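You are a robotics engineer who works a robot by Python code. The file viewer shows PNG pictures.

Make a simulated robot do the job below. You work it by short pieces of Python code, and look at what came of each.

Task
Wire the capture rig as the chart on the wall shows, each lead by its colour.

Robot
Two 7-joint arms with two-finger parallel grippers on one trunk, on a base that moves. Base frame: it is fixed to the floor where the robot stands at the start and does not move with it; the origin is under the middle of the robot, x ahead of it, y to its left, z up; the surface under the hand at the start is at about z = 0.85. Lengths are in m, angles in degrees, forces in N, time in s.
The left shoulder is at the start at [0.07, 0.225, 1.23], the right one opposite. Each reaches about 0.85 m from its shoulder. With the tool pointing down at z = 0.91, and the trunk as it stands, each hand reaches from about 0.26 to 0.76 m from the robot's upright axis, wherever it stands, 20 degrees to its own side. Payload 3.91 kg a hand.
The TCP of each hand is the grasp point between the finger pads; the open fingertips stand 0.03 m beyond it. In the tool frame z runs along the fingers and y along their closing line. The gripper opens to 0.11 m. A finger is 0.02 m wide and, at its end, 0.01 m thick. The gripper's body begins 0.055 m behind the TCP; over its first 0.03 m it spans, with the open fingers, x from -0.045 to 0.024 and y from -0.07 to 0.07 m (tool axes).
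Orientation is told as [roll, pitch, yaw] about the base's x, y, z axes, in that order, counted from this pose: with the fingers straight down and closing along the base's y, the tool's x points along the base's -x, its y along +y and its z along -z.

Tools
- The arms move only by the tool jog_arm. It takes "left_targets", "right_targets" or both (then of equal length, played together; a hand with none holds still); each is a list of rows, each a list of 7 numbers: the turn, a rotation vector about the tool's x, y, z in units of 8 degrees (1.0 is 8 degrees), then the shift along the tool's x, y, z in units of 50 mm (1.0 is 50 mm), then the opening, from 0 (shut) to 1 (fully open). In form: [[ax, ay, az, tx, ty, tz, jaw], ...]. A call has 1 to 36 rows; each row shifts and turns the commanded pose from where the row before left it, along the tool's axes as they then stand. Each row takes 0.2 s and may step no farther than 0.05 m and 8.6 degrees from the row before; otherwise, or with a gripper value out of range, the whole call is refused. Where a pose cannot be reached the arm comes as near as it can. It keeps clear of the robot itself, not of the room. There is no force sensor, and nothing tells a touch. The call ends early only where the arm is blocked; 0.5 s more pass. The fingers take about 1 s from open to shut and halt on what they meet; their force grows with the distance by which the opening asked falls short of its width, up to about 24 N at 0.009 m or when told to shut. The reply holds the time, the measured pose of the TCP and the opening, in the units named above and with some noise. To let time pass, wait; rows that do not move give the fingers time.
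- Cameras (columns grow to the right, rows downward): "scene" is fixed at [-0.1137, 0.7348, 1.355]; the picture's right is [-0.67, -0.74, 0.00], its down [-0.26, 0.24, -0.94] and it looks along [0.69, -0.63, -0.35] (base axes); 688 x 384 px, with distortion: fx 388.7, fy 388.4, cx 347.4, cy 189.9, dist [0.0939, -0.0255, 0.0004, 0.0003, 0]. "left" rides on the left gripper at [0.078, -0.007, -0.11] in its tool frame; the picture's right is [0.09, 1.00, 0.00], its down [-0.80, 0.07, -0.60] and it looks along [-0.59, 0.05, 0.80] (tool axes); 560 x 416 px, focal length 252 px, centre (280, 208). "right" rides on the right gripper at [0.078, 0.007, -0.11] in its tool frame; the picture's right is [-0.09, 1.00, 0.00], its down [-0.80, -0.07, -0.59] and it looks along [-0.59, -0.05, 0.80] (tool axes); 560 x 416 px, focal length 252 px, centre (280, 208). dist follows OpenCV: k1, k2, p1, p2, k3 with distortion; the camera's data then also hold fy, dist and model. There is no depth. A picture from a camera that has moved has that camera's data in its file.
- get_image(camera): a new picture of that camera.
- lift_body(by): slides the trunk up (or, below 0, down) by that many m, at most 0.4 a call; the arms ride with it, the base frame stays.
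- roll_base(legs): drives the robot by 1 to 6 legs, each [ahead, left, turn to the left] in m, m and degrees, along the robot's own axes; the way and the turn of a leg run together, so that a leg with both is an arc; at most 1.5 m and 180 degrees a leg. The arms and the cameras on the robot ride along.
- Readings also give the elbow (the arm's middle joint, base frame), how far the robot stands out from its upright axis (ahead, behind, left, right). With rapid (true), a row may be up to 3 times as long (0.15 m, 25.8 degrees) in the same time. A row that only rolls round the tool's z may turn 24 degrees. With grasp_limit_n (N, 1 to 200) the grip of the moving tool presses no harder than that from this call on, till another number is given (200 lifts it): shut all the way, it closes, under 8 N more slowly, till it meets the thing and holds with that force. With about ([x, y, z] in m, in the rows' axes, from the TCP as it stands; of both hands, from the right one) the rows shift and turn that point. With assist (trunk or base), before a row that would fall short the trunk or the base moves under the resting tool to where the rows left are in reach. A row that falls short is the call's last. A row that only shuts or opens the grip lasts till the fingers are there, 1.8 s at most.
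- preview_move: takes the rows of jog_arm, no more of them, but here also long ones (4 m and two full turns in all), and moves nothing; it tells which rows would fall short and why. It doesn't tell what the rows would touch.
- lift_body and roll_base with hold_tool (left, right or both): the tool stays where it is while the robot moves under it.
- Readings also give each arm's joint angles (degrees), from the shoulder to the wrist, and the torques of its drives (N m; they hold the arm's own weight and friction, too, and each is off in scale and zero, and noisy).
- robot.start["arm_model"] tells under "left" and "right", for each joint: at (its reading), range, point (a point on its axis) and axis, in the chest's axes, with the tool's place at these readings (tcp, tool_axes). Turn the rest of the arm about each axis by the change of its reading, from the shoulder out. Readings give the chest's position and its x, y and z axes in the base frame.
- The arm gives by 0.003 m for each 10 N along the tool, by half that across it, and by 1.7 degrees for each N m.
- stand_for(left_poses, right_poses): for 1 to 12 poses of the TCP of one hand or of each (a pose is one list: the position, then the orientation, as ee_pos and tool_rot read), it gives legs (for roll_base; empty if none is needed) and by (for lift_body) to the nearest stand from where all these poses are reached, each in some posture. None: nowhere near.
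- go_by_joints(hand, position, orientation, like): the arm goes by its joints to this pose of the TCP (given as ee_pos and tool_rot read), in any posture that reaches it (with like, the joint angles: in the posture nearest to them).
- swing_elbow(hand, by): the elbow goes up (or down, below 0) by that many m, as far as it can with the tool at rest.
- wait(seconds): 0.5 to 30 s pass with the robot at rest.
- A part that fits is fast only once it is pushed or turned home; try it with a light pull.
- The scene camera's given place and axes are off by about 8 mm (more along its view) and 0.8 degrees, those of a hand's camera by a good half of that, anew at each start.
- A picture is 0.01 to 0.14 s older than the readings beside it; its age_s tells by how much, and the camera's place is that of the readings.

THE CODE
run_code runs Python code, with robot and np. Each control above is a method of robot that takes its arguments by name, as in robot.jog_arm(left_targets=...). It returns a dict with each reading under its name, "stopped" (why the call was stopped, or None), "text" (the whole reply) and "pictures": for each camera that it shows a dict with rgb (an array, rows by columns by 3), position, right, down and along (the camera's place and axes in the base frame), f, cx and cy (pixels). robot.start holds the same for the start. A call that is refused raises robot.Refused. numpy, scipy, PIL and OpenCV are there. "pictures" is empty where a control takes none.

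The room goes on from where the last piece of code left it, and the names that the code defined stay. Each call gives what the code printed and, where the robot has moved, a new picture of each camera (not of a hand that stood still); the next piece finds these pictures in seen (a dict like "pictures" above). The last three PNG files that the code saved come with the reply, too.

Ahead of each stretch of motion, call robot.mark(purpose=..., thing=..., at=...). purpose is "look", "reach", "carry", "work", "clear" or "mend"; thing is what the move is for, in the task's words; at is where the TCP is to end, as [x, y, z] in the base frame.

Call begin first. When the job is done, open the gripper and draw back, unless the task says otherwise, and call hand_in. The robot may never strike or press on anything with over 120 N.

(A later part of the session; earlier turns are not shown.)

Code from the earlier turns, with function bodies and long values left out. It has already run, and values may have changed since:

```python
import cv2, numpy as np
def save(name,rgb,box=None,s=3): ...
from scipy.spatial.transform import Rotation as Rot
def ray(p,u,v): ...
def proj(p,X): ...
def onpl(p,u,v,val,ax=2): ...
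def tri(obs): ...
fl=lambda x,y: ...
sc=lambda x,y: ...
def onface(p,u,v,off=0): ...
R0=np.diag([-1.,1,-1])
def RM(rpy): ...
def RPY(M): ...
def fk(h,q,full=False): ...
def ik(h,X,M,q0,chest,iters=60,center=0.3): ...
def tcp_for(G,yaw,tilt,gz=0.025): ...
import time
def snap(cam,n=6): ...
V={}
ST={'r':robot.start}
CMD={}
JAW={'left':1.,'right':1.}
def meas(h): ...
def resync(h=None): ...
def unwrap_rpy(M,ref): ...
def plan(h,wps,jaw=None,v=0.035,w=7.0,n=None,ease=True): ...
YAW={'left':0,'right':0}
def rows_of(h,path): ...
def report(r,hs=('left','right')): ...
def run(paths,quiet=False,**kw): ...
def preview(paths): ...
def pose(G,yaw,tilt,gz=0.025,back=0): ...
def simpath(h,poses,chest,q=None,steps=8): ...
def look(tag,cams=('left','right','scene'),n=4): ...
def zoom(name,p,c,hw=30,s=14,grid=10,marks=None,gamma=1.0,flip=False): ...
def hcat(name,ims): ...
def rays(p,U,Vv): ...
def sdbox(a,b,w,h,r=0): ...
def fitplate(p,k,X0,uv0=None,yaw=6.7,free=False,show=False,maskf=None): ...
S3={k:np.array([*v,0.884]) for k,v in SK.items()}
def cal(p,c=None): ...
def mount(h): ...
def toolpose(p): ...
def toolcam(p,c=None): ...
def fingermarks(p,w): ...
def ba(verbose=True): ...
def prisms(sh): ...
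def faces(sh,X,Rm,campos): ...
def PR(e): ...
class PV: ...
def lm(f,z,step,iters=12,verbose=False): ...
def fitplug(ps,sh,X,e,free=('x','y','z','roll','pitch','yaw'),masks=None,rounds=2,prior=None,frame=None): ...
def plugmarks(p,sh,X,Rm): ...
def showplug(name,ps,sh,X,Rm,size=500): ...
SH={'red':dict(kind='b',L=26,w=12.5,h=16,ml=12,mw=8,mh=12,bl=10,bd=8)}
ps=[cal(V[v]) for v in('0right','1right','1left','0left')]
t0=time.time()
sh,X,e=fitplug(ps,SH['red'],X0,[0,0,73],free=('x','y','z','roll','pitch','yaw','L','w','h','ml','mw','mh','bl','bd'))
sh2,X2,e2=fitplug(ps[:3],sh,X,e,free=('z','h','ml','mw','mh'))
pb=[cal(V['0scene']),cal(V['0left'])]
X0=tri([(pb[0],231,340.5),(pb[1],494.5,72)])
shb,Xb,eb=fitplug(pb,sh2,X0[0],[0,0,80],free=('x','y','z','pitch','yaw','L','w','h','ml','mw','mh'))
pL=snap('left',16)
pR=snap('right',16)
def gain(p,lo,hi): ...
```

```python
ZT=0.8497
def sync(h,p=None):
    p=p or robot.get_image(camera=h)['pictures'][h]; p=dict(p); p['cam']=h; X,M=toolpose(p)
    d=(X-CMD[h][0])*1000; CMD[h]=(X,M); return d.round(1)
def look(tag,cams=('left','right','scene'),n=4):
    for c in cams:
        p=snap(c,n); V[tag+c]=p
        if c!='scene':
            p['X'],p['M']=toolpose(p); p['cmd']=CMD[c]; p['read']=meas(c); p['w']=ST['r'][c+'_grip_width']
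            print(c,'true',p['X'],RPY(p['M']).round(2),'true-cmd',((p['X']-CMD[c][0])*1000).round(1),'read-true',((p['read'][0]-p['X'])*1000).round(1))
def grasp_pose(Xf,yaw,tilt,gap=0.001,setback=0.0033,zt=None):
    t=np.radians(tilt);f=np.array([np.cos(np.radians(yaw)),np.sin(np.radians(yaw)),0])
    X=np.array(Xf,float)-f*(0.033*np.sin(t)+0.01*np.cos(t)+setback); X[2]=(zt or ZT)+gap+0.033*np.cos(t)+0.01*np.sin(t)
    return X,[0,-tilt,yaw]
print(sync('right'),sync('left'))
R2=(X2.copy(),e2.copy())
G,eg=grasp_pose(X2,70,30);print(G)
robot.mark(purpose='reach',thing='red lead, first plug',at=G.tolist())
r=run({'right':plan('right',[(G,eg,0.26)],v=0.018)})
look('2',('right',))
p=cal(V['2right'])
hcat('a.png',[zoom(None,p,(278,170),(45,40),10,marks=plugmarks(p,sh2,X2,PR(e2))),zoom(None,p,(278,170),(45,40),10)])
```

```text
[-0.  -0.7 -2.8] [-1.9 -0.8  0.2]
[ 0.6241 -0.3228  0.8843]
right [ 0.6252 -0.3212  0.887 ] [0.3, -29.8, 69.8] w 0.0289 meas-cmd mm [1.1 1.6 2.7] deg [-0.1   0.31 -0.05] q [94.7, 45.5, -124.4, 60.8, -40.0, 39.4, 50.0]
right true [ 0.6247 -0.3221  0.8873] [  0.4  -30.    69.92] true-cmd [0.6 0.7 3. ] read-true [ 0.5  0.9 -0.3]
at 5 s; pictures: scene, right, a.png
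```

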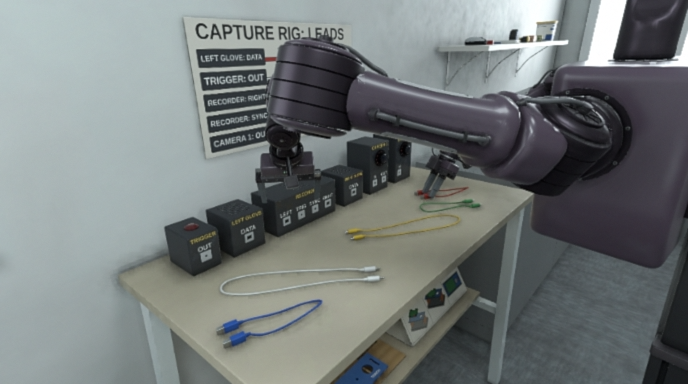

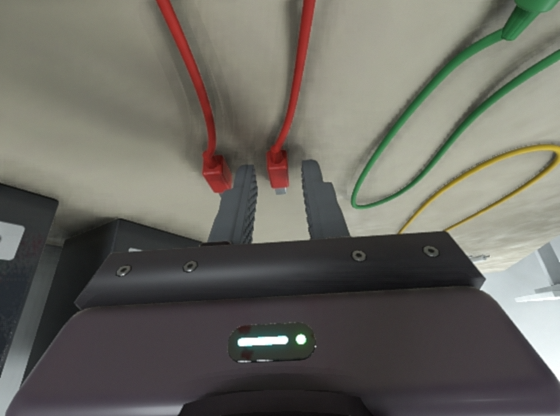

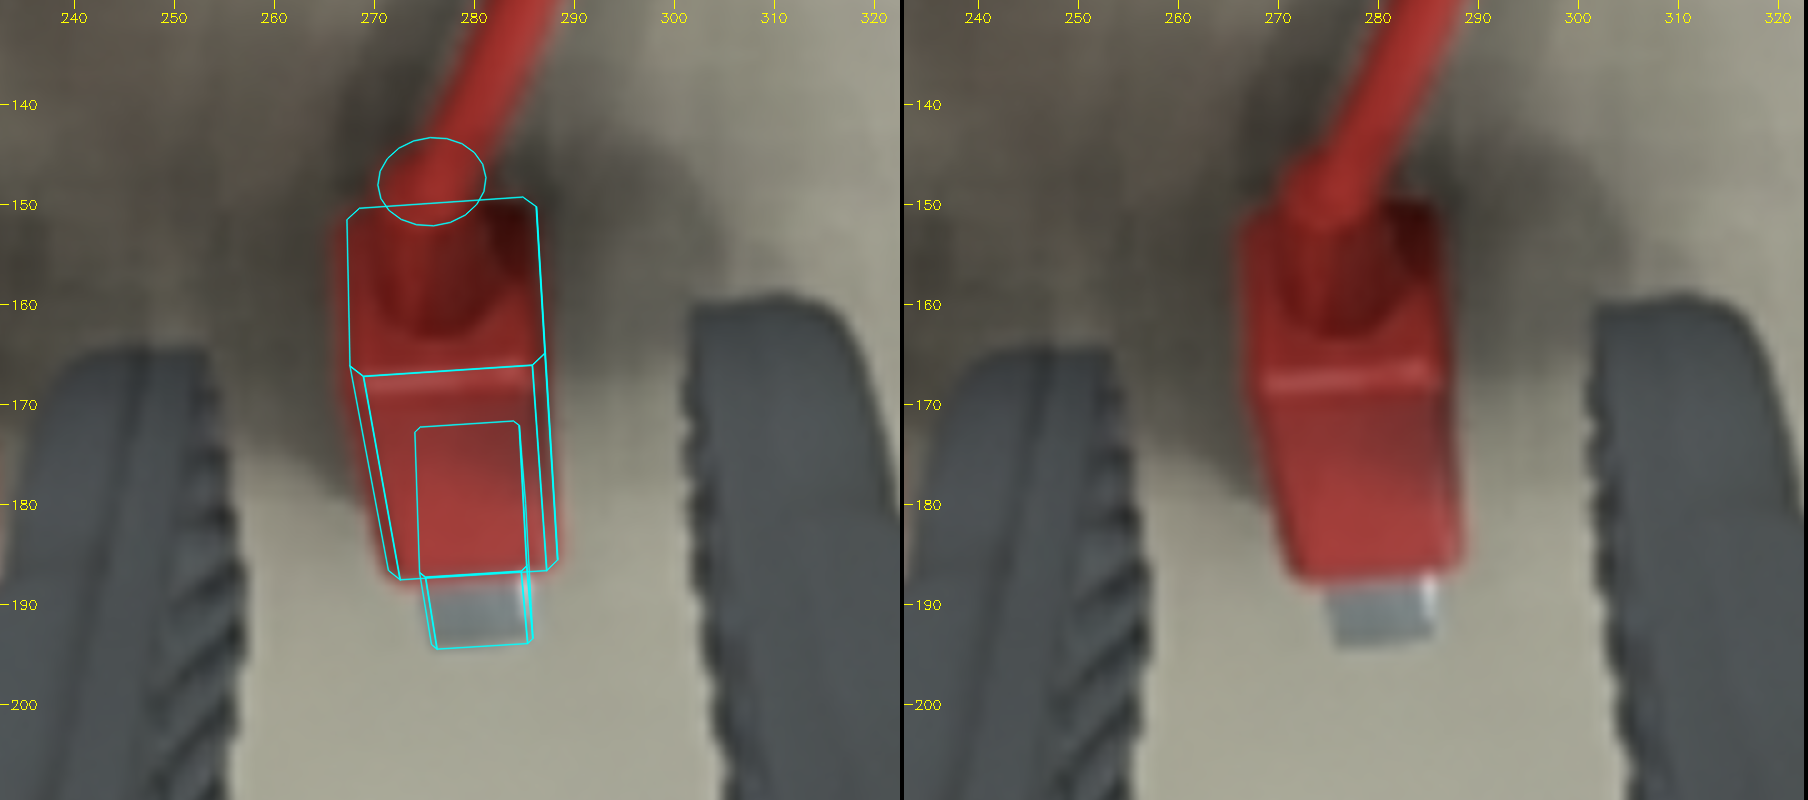

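```python
ps=[cal(V[v]) for v in('0right','1right','2right')]
s0=dict(sh2);s0.update(mh=10,ml=12)
sh3,X3,e3=fitplug(ps,s0,X2,e2,free=('x','y','z','L','w','h','ml','mw','mh'),rounds=1)
showplug('a.png',ps,sh3,X3,PR(e3),600)
print('red apex',tri([(cal(V['0scene']),467.8,187.5),(cal(V['0right']),136.2,123)]))
print('blue apex',tri([(cal(V['0scene']),321.5,301.5),(cal(V['0left']),390.5,53)]))
print('y apex',tri([(cal(V['0left']),41.5,30),(cal(V['0right']),264,38)]))
hcat('b.png',[zoom(None,gain(V['2right'],60,200),(280,188),14,26),zoom(None,V['2right'],(218,174),26,14)])
```

```text
fit x=634.02(0.04) y=-296.04(0.08) z=856.17(0.07) L=26.23(0.09) w=11.88(0.05) h=11.39(0.09) ml=12.34(0.43) mw=7.37(0.15) mh=9.39(0.51) rms 6.24
red apex (array([ 0.5703, -0.4679,  0.8621]), [array([0.3, 0. ]), array([0.5, 0.5])])
blue apex (array([0.4301, 0.324 , 0.8547]), [array([-2.5, -0.8]), array([-1.4, -3.1])])
y apex (array([ 0.4639, -0.2435,  0.8431]), [array([1.8, 4.1]), array([-0.8, -4.5])])
at 5 s; pictures: a.png, b.png
```

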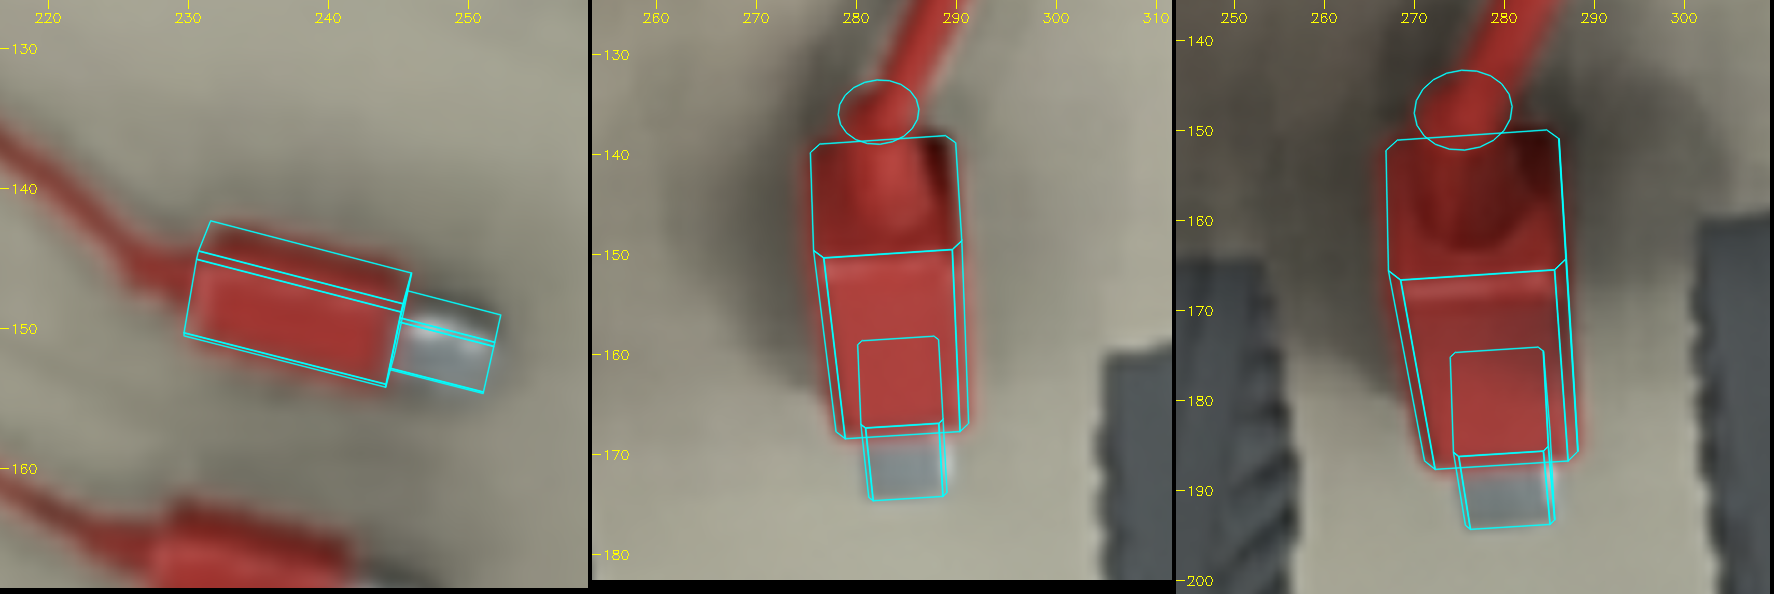

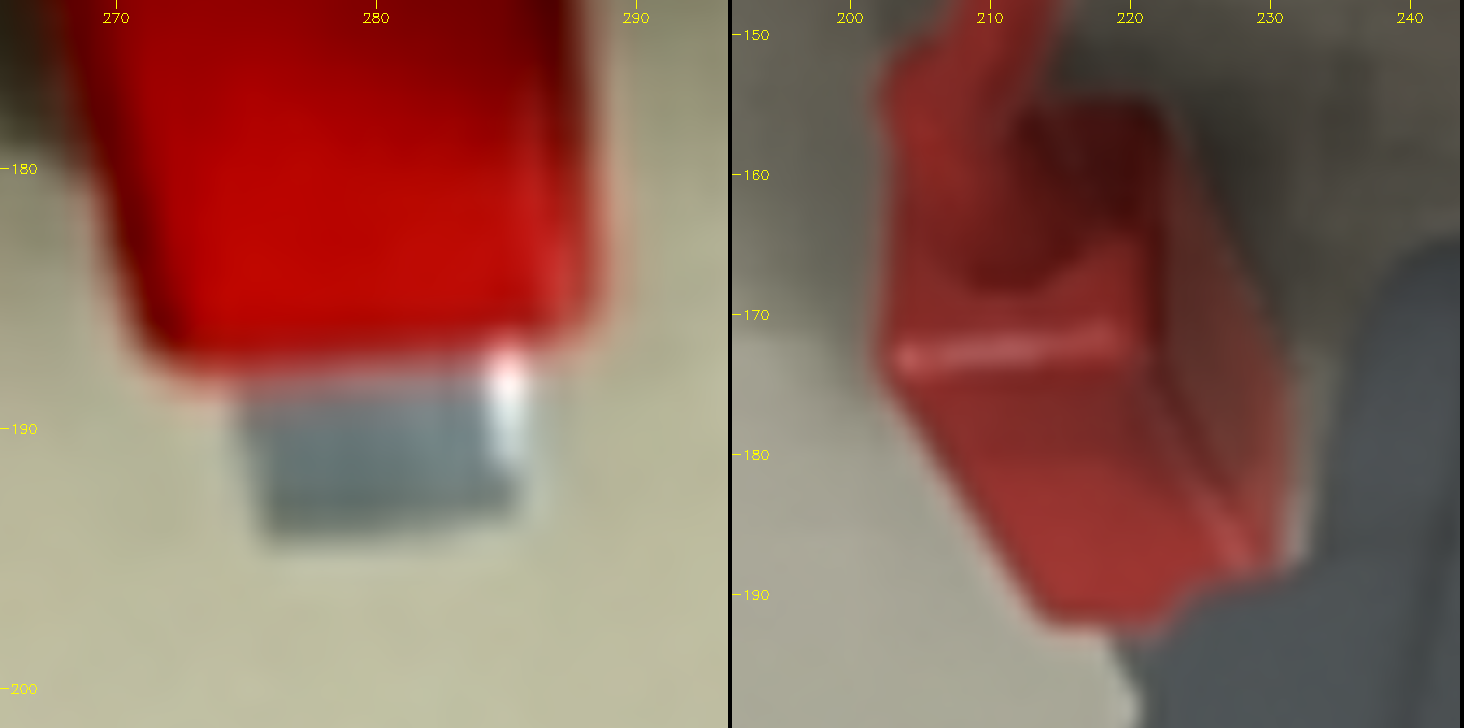

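```python
def H(X,M): T=np.eye(4);T[:3,:3]=M;T[:3,3]=X;return T
inv=np.linalg.inv
TC={}
for h in('left','right'):
    T0=H(*toolpose(V['0'+h]));T0r=H(robot.start[h+'_ee_pos'],RM(robot.start[h+'_tool_rot']))
    T=T0@inv(T0r)@H(*V['1'+h]['cmd']);print(h,'err1',((toolpose(V['1'+h])[0]-T[:3,3])*1000).round(1))
    if h=='right':
        T=T@inv(H(*toolpose(V['1right'])))@H(*CMD[h]);print('err2',((toolpose(V['2right'])[0]-T[:3,3])*1000).round(1),RPY(T[:3,:3]))
    CMD[h]=(T[:3,3],T[:3,:3])
def Rz(a):return Rot.from_euler('z',a,degrees=True).as_matrix()
def Ry(a):return Rot.from_euler('y',a,degrees=True).as_matrix()
def Rx(a):return Rot.from_euler('x',a,degrees=True).as_matrix()
# tool poses in the plug frame (origin: centre of the body's front face)
def T_body(tilt=30,setback=0.0033,back=0,deep=0.005):
    t=np.radians(tilt);M=Ry(-tilt)@R0
    return H(np.array([-(0.033*np.sin(t)+0.01*np.cos(t)+setback),0,0.033*np.cos(t)+0.01*np.sin(t)-deep])-M[:,2]*back,M)
def T_nose(rev=False,back=0): return H([0.0115,0,0.028+back],(Rz(180) if rev else np.eye(3))@R0)
def wp(T,ref=0): return T[:3,3].copy(),unwrap_rpy(T[:3,:3],ref)
ch=np.array([0.005,0,1.23])
for P_,psi,phi in [((0.64,-0.03,1.0),0,45),((0.62,0.0,1.0),15,45),((0.62,0.0,1.0),0,60),((0.62,0.0,1.0),-15,45)]:
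    print(P_,psi,phi)
    Tp=H(P_,Rz(psi)@Rx(phi))
    simpath('right',[wp(H(X3,Rz(70))@T_nose()),wp(Tp@T_nose())],ch)
    simpath('left',[wp(Tp@H([0,0,0],Rx(-90))@T_body(back=0.05)),wp(Tp@H([0,0,0],Rx(-90))@T_body()),wp(H(S3['lg'],Rz(6.9))@T_body())],ch)
```

```text
left err1 [-0.5 -1.2  0.3]
right err1 [-1.2  0.3 -1.9]
err2 [-0.6  1.1  1.1] [  0.007  -29.9219  69.9854]
(0.64, -0.03, 1.0) 0 45
   right [ 0.638 -0.285  0.884] [ 0.  0. 70.] err 0.0 worst 0.0 margin 10 [  88.   20. -113.   36.  -74.   18.   39.] [ 0.36 -0.31  1.21]
   right [ 0.652 -0.05   1.02 ] [45.  0.  0.] err 0.0 worst 10.9 margin 20 [ 90.  20. -92.  46. -64.  40. 126.] [ 0.36 -0.31  1.23]
   left [0.587 0.021 1.051] [-49. -21.  22.] err 0.0 worst 0.0 margin 29 [ 60.  38. -54. 101. -55. -18. 143.] [0.29 0.4  1.12]
   left [ 0.612 -0.01   1.02 ] [-49. -21.  22.] err 0.0 worst 0.0 margin 23 [ 47.  22. -37.  90. -61. -30. 125.] [0.29 0.33 1.05]
   left [0.696 0.314 0.917] [ -0. -30.   7.] err 0.0 worst 0.0 margin 24 [ 66.  40. -63.  62. -60. -30. 101.] [0.29 0.41 1.14]
(0.62, 0.0, 1.0) 15 45
   right [ 0.638 -0.285  0.884] [ 0.  0. 70.] err 0.0 worst 0.0 margin 10 [  88.   20. -113.   36.  -74.   18.   39.] [ 0.36 -0.31  1.21]
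   right [ 0.636 -0.016  1.02 ] [45.  0. 15.] err 0.0 worst 13.5 margin 26 [  95.    7. -114.   35.  -58.   64.  121.] [ 0.37 -0.24  1.25]
   left [0.555 0.035 1.051] [-49. -21.  37.] err 0.0 worst 0.0 margin 17 [ 49.  37. -44. 113. -61. -39. 155.] [0.27 0.39 1.08]
   left [0.587 0.012 1.02 ] [-49. -21.  37.] err 0.0 worst 0.0 margin 22 [ 28.   8. -17. 102. -62. -58. 118.] [0.23 0.26 0.98]
   left [0.696 0.314 0.917] [ -0. -30.   7.] err 0.0 worst 0.0 margin 23 [ 62.  39. -55.  62. -61. -35.  97.] [0.29 0.4  1.13]
(0.62, 0.0, 1.0) 0 60
   right [ 0.638 -0.285  0.884] [ 0.  0. 70.] err 0.0 worst 0.0 margin 10 [  88.   20. -113.   36.  -74.   18.   39.] [ 0.36 -0.31  1.21]
   right [ 0.632 -0.024  1.014] [60.  0.  0.] err 0.0 worst 18.0 margin 25 [ 77.  26. -76.  55. -59.  38. 125.] [ 0.34 -0.34  1.17]
   left [0.567 0.036 1.062] [-34. -26.  16.] err 0.0 worst 0.0 margin 19 [ 78.  39. -69. 104. -65. -19. 153.] [0.31 0.4  1.19]
   left [0.592 0.014 1.025] [-34. -26.  16.] err 0.0 worst 0.0 margin 18 [ 65.  30. -58.  95. -66. -28. 142.] [0.32 0.36 1.13]
   left [0.696 0.314 0.917] [ -0. -30.   7.] err 0.0 worst 0.0 margin 25 [ 68.  41. -67.  63. -59. -28. 103.] [0.3  0.41 1.15]
(0.62, 0.0, 1.0) -15 45
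   right [ 0.638 -0.285  0.884] [ 0.  0. 70.] err 0.0 worst 0.0 margin 10 [  88.   20. -113.   36.  -74.   18.   39.] [ 0.36 -0.31  1.21]
   right [ 0.626 -0.022  1.02 ] [ 45.   0. -15.] err 0.0 worst 0.0 margin 21 [ 76.  29. -69.  71. -63.  11. 144.] [ 0.34 -0.35  1.17]
   left [0.582 0.063 1.051] [-49. -21.   7.] err 0.0 worst 0.0 margin 32 [ 70.  47. -65.  96. -52.   7. 132.] [0.28 0.43 1.16]
   left [0.598 0.027 1.02 ] [-49. -21.   7.] err 0.0 worst 0.0 margin 27 [ 61.  37. -55.  89. -57.  -1. 125.] [0.29 0.39 1.12]
   left [0.696 0.314 0.917] [ -0. -30.   7.] err 0.0 worst 0.0 margin 25 [ 70.  41. -70.  63. -59. -27. 104.] [0.3  0.41 1.15]
at 5 s; pictures: none, as the robot has not moved
```

```python
ZT=0.850
SH['red']=dict(kind='b',L=26,w=12,h=12,ml=12,mw=7.6,mh=11.2,bl=10,bd=7.8)
Tr2=H([X3[0],X3[1],0.856],Rz(70))
G,eg=wp(Tr2@T_nose(back=0.0003),70)
robot.mark(purpose='reach',thing='red lead, nose of the first plug',at=G.tolist())
mid=(CMD['right'][0]+G)/2; mid[2]=0.8875
path=plan('right',[(mid,[0,-15,70],0.24),(G,eg,0.2)],v=0.015,w=7)
r=run({'right':path})
look('3',('right',))
p=cal(V['3right'])
hcat('a.png',[zoom(None,p,(278,160),(45,45),10,marks=plugmarks(p,SH['red'],Tr2[:3,3],Tr2[:3,:3])),zoom(None,p,(278,160),(45,45),10)])
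print(inv(Tr2)@H(V['3right']['X'],V['3right']['M']))
```

```text
right [ 0.635  -0.2852  0.8849] [-0.1, -0.4, 70.0] w 0.0219 meas-cmd mm [-3.   0.   0.6] deg [ 0.34 -0.23 -0.  ] q [95.6, 22.5, -128.7, 48.7, -63.5, 27.3, 51.1]
right true [ 0.6367 -0.2859  0.885 ] [-0.07 -0.4  69.99] true-cmd [-1.3 -0.6  0.7] read-true [-1.7  0.7 -0.1]
[[-1.      0.0001  0.007   0.0105]
 [ 0.0001  1.     -0.0013  0.001 ]
 [-0.007  -0.0013 -1.      0.029 ]
 [ 0.      0.      0.      1.    ]]
at 8 s; pictures: scene, right, a.png
```

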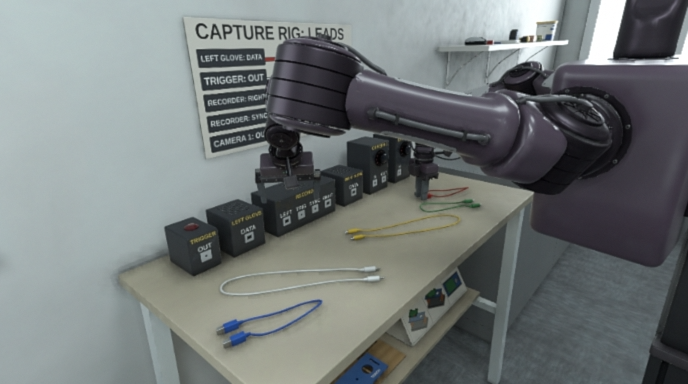

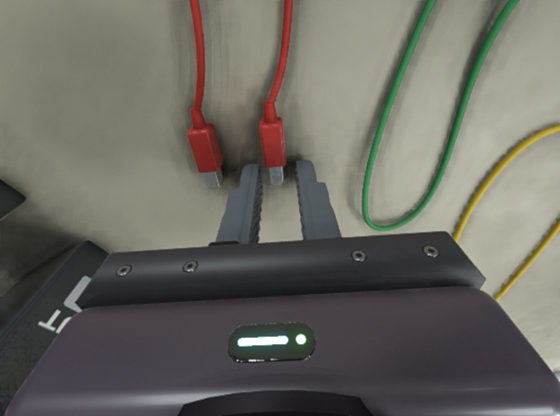

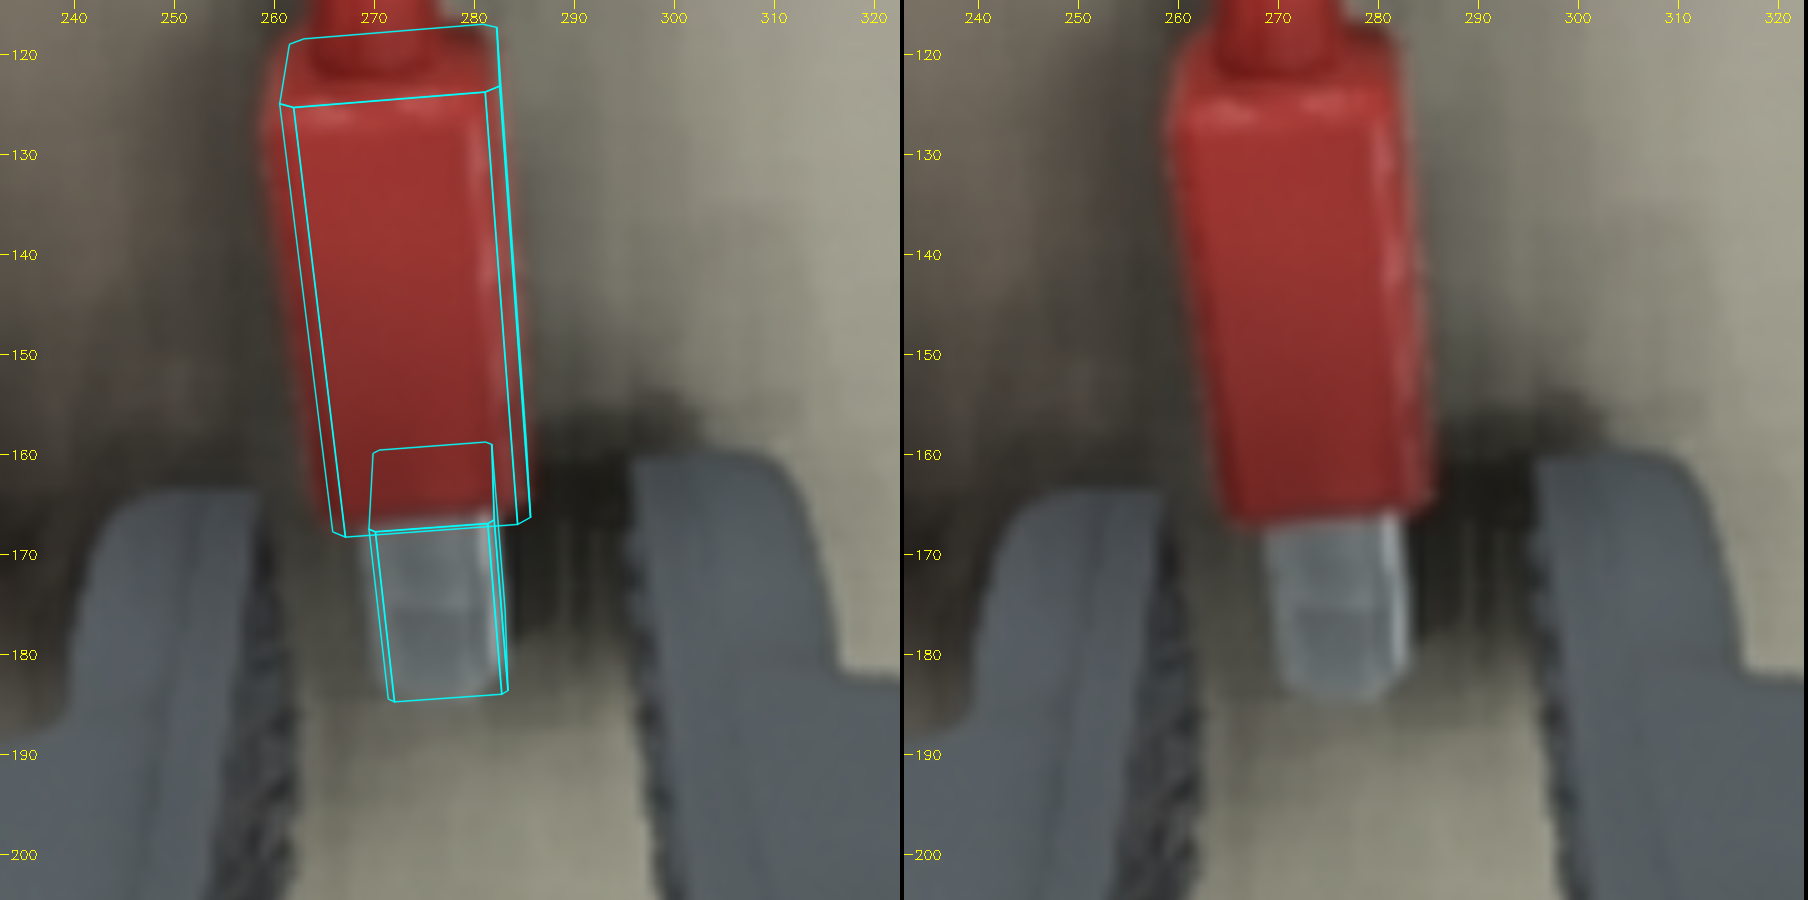

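```python
hcat('a.png',[zoom(None,V['3right'],(208,170),26,16,gamma=0.7),zoom(None,V['3right'],(276,175),26,16,gamma=0.7)])
```

```text
at 8 s; pictures: a.png
```

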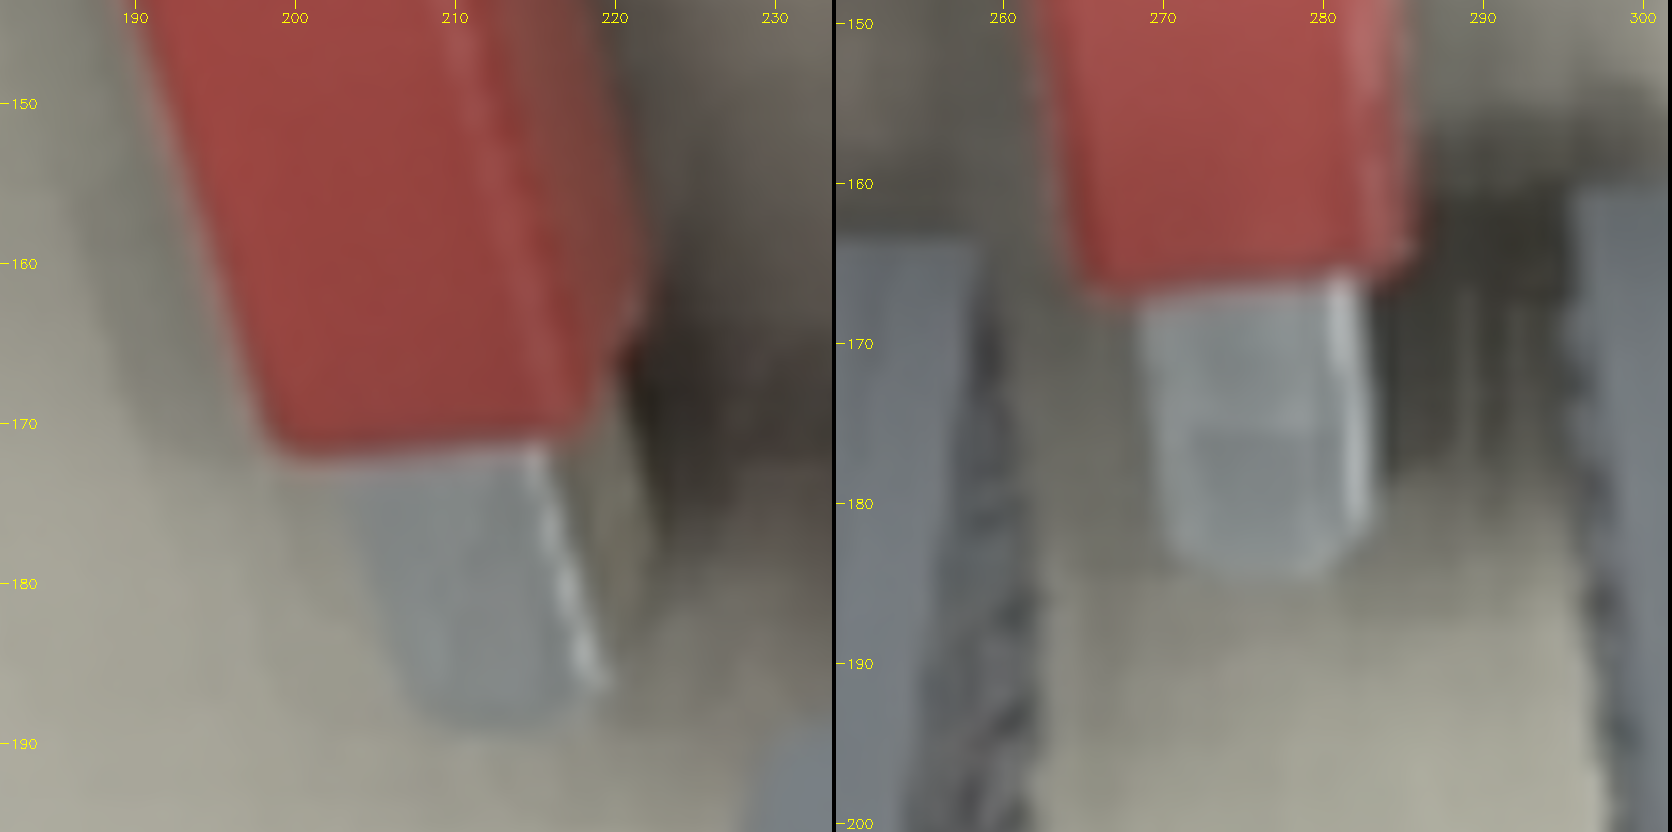

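```python
def grip(h,j,n=1,**kw):
    X,M=CMD[h]; return run({h:[(X,M,j,YAW[h])]*n},**kw)
r=grip('right',0.0)
look('4',('right',))
p=cal(V['4right'])
hcat('a.png',[zoom(None,p,(278,150),(45,45),10,marks=plugmarks(p,SH['red'],Tr2[:3,3],Tr2[:3,:3])),zoom(None,p,(278,150),(45,45),10)])
```

```text
right [ 0.6357 -0.2835  0.8859] [0.1, 0.1, 70.0] w 0.0069 meas-cmd mm [-2.3  1.7  1.6] deg [-0.06  0.13 -0.  ] q [95.5, 21.7, -129.0, 48.0, -64.0, 27.8, 51.0]
right true [ 0.6372 -0.2837  0.8846] [ 0.19  0.02 70.  ] true-cmd [-0.7  1.6  0.3] read-true [-1.5  0.2  1.3]
at 9 s; pictures: scene, right, a.png
```

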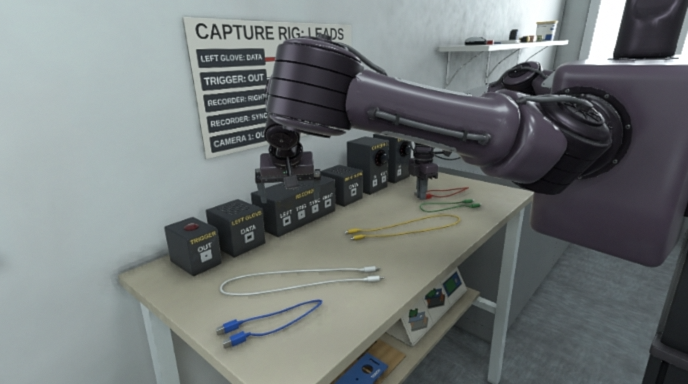

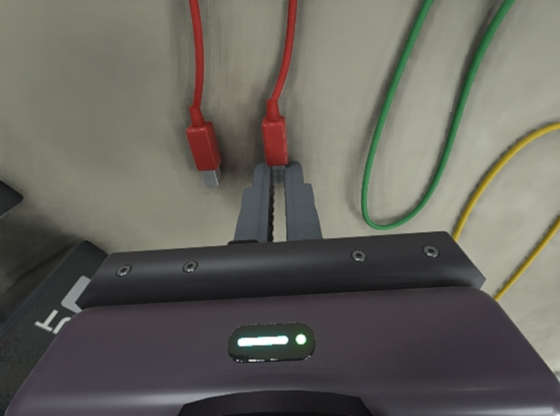

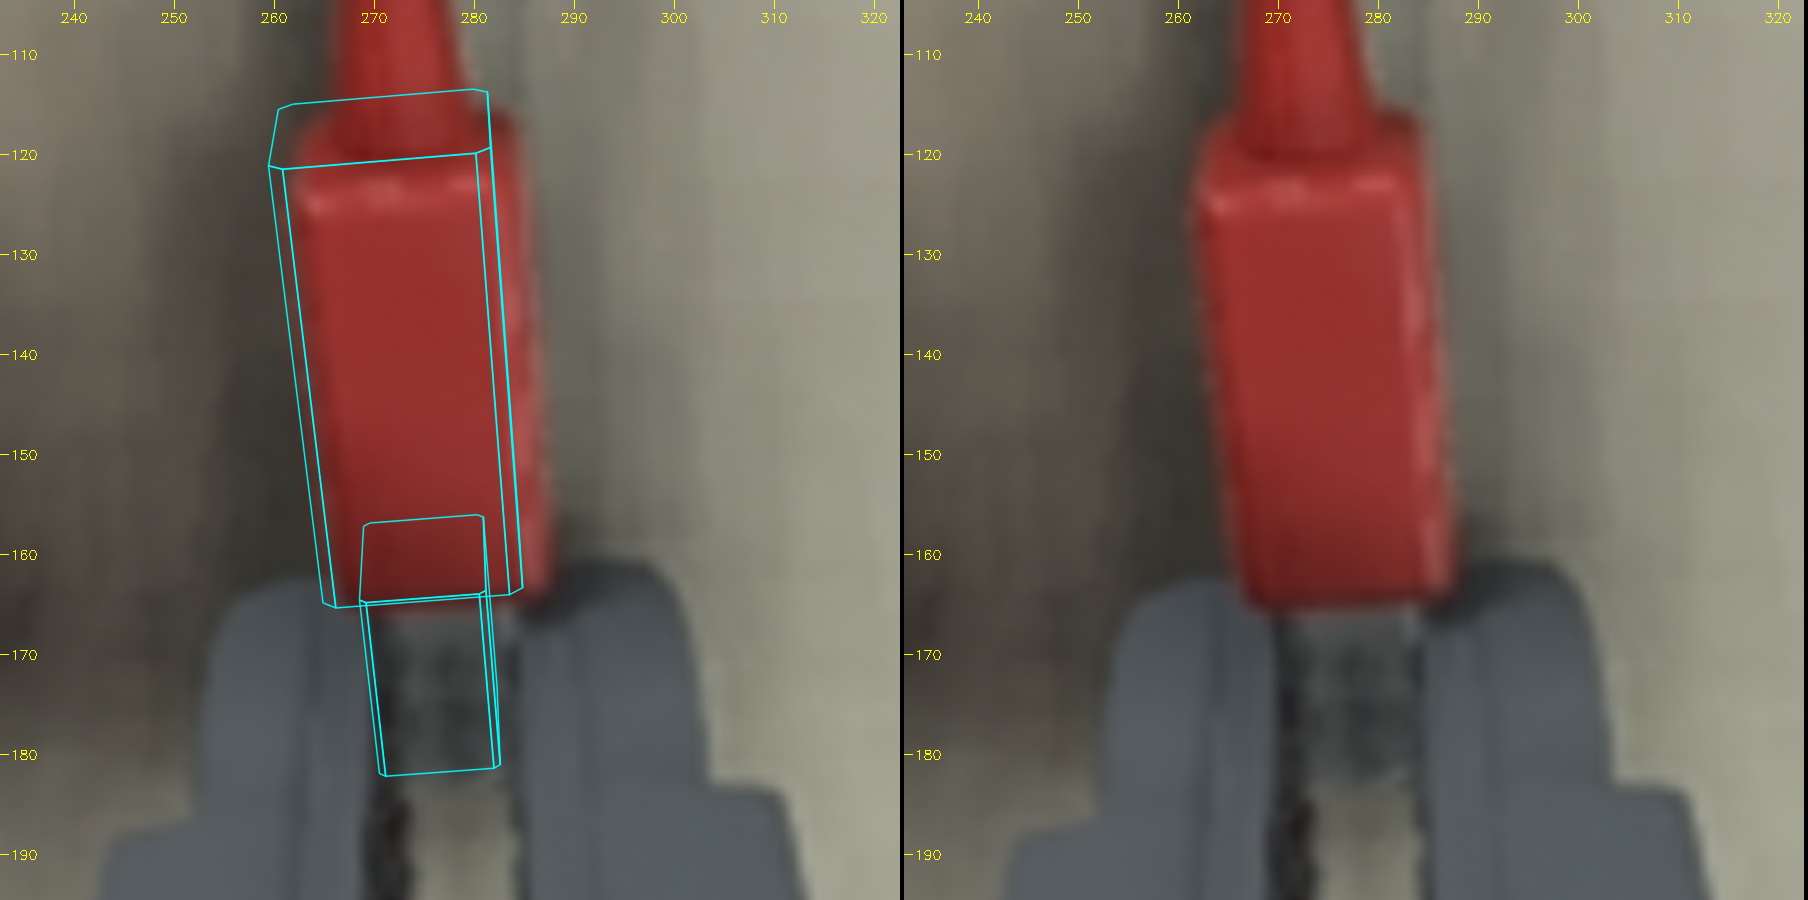

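```python
Ttp=inv(H([0.0122,0,0.0286],R0))   # plug in right tool
Tp=H((0.655,-0.03,1.02),Rz(-10)@Rx(45))
Gr=wp(Tp@inv(Ttp))
X0=CMD['right'][0]
pr=plan('right',[(X0+[0.004,0.012,0.04],[0,0,68]),((0.655,-0.17,0.99),[22,0,32]),Gr],v=0.03,w=7)
Gl=wp(Tp@H([0,0,0],Rx(-90))@T_body(back=0.055))
pl=plan('left',[(*Gl,0.27)],n=len(pr))
preview({'right':pr,'left':pl})
robot.mark(purpose='carry',thing='red lead, first plug, to the left hand for a quarter roll',at=Gr[0].tolist())
r=run({'right':pr,'left':pl})
look('5')
ps=[cal(V['5right']),cal(V['5left'])]
T=H(V['5right']['X'],V['5right']['M'])@Ttp
showplug('a.png',ps,SH['red'],T[:3,3],T[:3,:3],800)
save('b.png',V['5scene']['rgb'],(170,0,500,260),4)
```

```text
16 rows: right hand would fall short: row 6, 7 (row 6: joint 3 at its end (1 is at the shoulder); short by 0.016 m and 7.0 degrees; another posture of the arm reaches the last pose; with assist the robot looks for a place from which the rows are in reach)
right [ 0.6448 -0.2145  0.9702] [10.8, 0.0, 49.5] w 0.0069 meas-cmd mm [ -18.7 -162.5  -70. ] deg [-33.64 -12.08  57.66] q [99.2, 4.2, -144.1, 28.7, -74.2, 60.5, 65.6]
left [0.6035 0.1813 1.0524] [-18.7, -26.6, -17.1] w 0.0801 meas-cmd mm [ -5.7 148.5 -21.5] deg [ 27.64  -6.95 -16.5 ] q [114.7, 49.5, -115.8, 93.3, -49.1, 19.6, 120.0]
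left true [0.6013 0.1815 1.0539] [-18.69 -26.54 -16.97] true-cmd [ -7.9 148.7 -20. ] read-true [ 2.2 -0.2 -1.5]
right true [ 0.6459 -0.2137  0.9699] [10.8  -0.11 49.5 ] true-cmd [ -17.6 -161.7  -70.3] read-true [-1.1 -0.8  0.3]
at 11 s; pictures: scene, right, left, a.png, b.png
```

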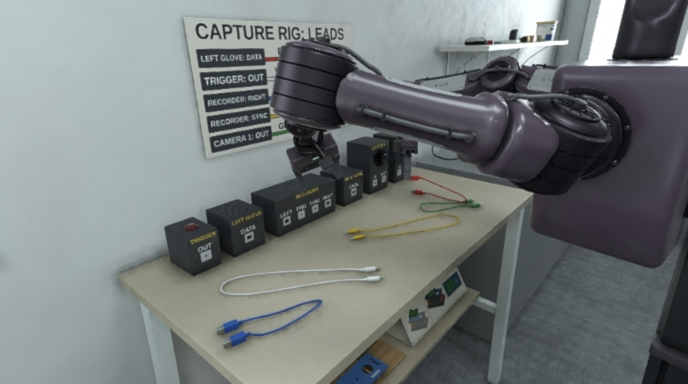

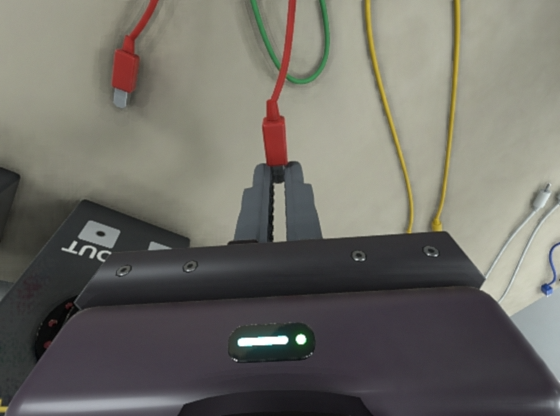

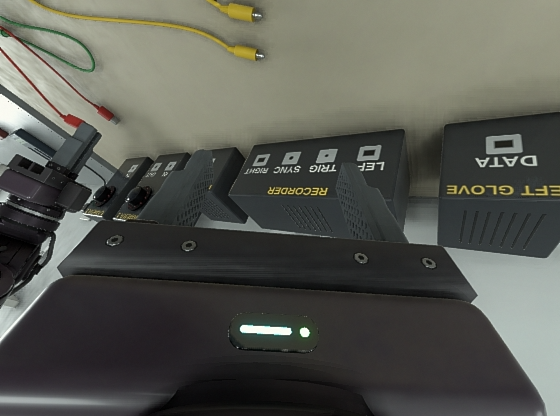

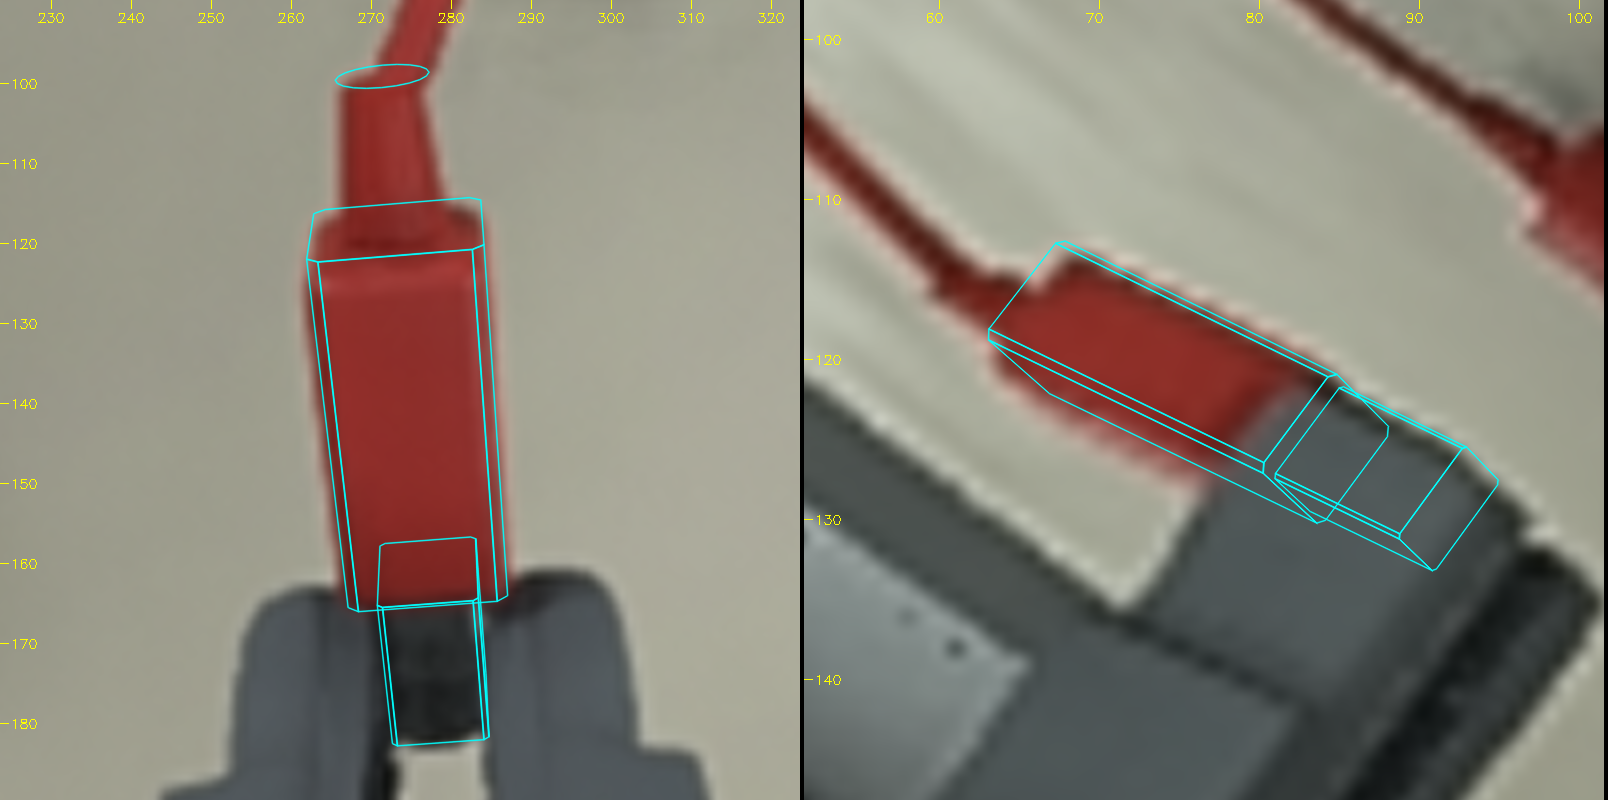

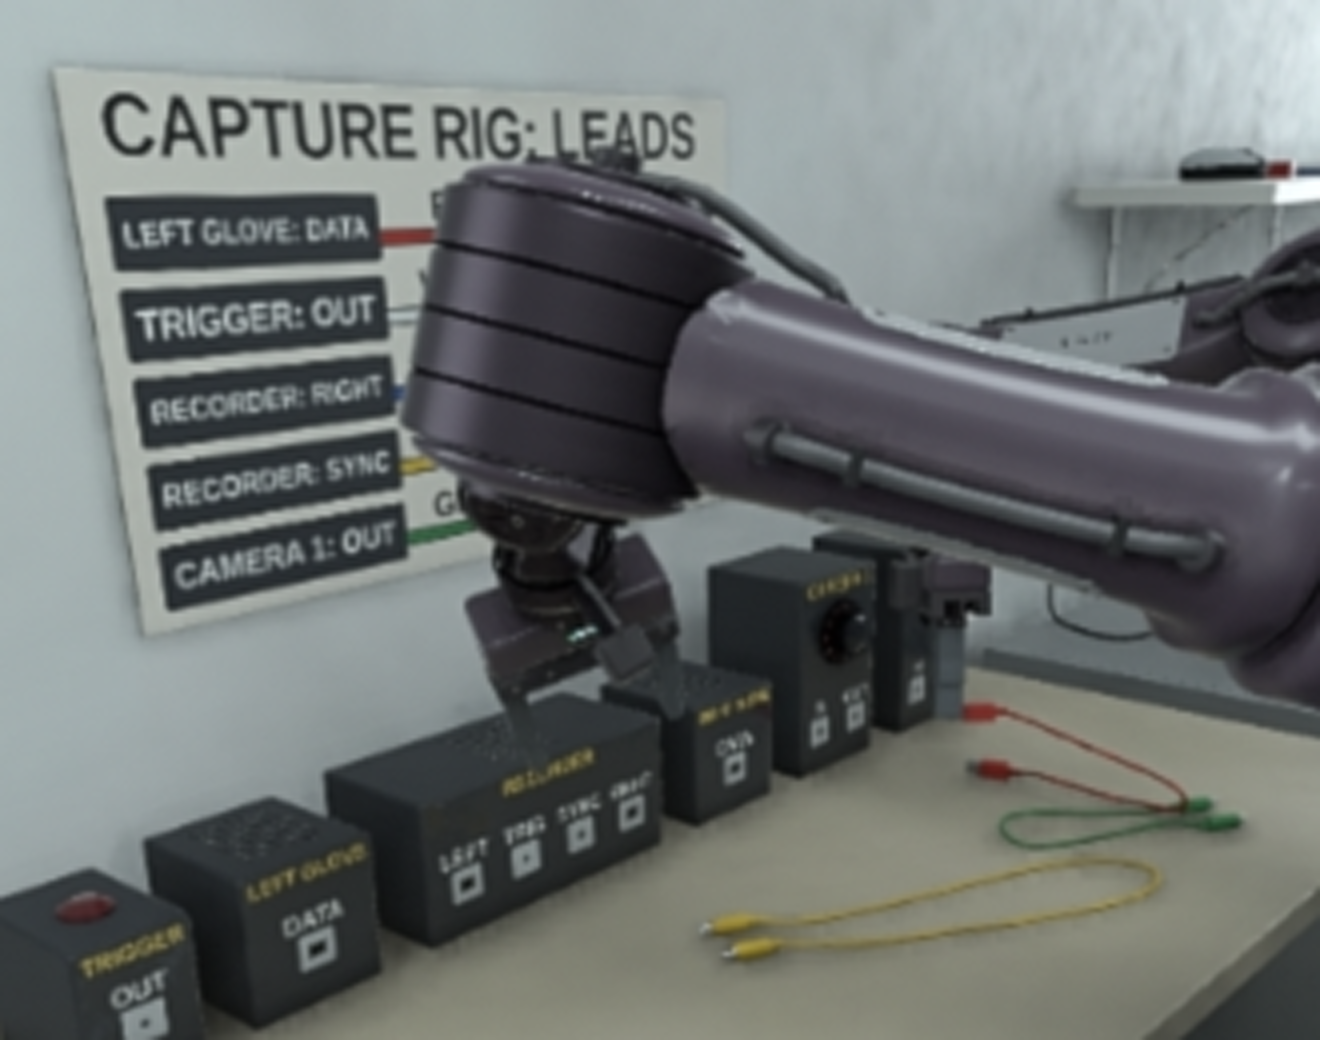

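```python
print(r['text'][-700:])
def okprev(paths):
    N=max(len(p) for p in paths.values()); paths={h:list(p)+[p[-1]]*(N-len(p)) for h,p in paths.items()}
    t=robot.preview_move(**{h+'_targets':rows_of(h,p[:36]) for h,p in paths.items()})['text']
    return t.startswith('every row is in reach'),t
def go(paths,**kw):
    ok,t=okprev(paths)
    if not ok: raise RuntimeError('preview: '+t)
    r=run(paths,**kw)
    for h in paths:
        if np.linalg.norm(meas(h)[0]-CMD[h][0])>0.012: print('!!! FELL SHORT',h,r['text'][-400:])
    return r
print(pr[5][0],RPY(pr[5][1]),pl[5][0],RPY(pl[5][1]))
CMD['left']=(pl[5][0],pl[5][1]);JAW['left']=pl[5][2];YAW['left']=pl[5][3]
sync('right');YAW['right']=50
for P_,psi,mid in [((0.655,-0.03,1.02),-10,((0.64,-0.15,1.0),[22,0,18])),((0.63,-0.03,1.02),-10,((0.63,-0.15,1.0),[25,0,18])),((0.63,-0.05,1.0),0,((0.63,-0.15,1.0),[25,0,25]))]:
    Tp=H(P_,Rz(psi)@Rx(45));Gr=wp(Tp@inv(Ttp))
    pr=plan('right',[mid,Gr],v=0.03,w=7);pl=plan('left',[(*wp(Tp@H([0,0,0],Rx(-90))@T_body(back=0.055)),0.27)],n=len(pr))
    print(okprev({'right':pr,'left':pl}))
```

```text
069
right_joint angles: [99.2, 4.2, -144.1, 28.7, -74.2, 60.5, 65.6]
right_joint torques: [16.71, 0.48, 3.04, -5.28, -0.35, 0.24, 0.22]
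right_elbow: [0.3688, -0.2345, 1.2634]
right hand out of reach, approached as far as the arm can: row 6 (row 6: joint 3 at its end (1 is at the shoulder); short by 0.013 m and 6.0 degrees)
left joints allow a turn about the tool's z of: [300.0, -60.0]
right joints allow a turn about the tool's z of: [110.0, -250.0]
trunk travel left (down, up): [-0.725, 0.215]
robot x, y, heading: [-0.0032, 0.0009, -0.0]
stands out: [0.727, 0.265, 0.52, 0.309]
chest position: [0.008, 0.001, 1.2288]
chest axes: [[1.0, 0.0, -0.0053], [0.0, 1.0, -0.0007], [0.0053, 0.0007, 1.0]]
[ 0.6516 -0.2045  0.9742] [13.8942  0.     44.7372] [0.6027 0.1805 1.0528] [-18.5063 -26.4972 -17.0978]
(True, 'every row is in reach')
(True, 'every row is in reach')
(True, 'every row is in reach')
at 11 s; pictures: scene
```

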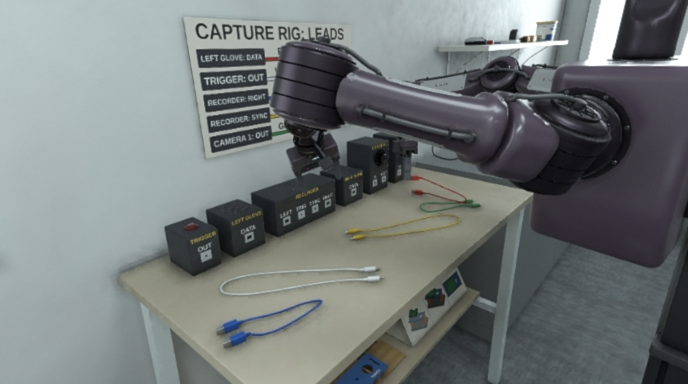

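```python
Tp=H((0.655,-0.03,1.02),Rz(-10)@Rx(45));Gr=wp(Tp@inv(Ttp))
pr=plan('right',[((0.645,-0.15,1.0),[22,0,18]),Gr],v=0.03,w=7);pl=plan('left',[(*wp(Tp@H([0,0,0],Rx(-90))@T_body(back=0.055)),0.27)],n=len(pr))
robot.mark(purpose='carry',thing='red lead, first plug, to the left hand for a quarter roll',at=Gr[0].tolist())
r=go({'right':pr,'left':pl})
look('6')
ps=[cal(V['6right']),cal(V['6left'])]
T=H(V['6right']['X'],V['6right']['M'])@Ttp
showplug('a.png',ps,SH['red'],T[:3,3],T[:3,:3],800)
save('b.png',V['6scene']['rgb'],(170,0,500,260),4)
```

```text
right [ 0.6637 -0.0539  1.0407] [45.1, -0.4, -9.8] w 0.0069 meas-cmd mm [ 0.2 -1.9  0.5] deg [ 0.03 -0.41  0.2 ] q [88.8, 26.7, -84.9, 58.1, -60.4, 29.1, 138.7]
left [0.6095 0.0333 1.0738] [-49.1, -20.4, 12.3] w 0.0304 meas-cmd mm [ 0.3  0.5 -0.1] deg [-0.06  0.3   0.09] q [98.8, 43.8, -100.6, 96.2, -32.1, 10.4, 152.8]
left true [0.6089 0.0335 1.0731] [-49.18 -20.46  12.29] true-cmd [-0.3  0.8 -0.8] read-true [ 0.6 -0.2  0.7]
right true [ 0.6637 -0.055   1.0399] [45.04 -0.38 -9.87] true-cmd [ 0.2 -2.9 -0.3] read-true [0.  1.1 0.8]
at 16 s; pictures: scene, right, left, a.png, b.png
```

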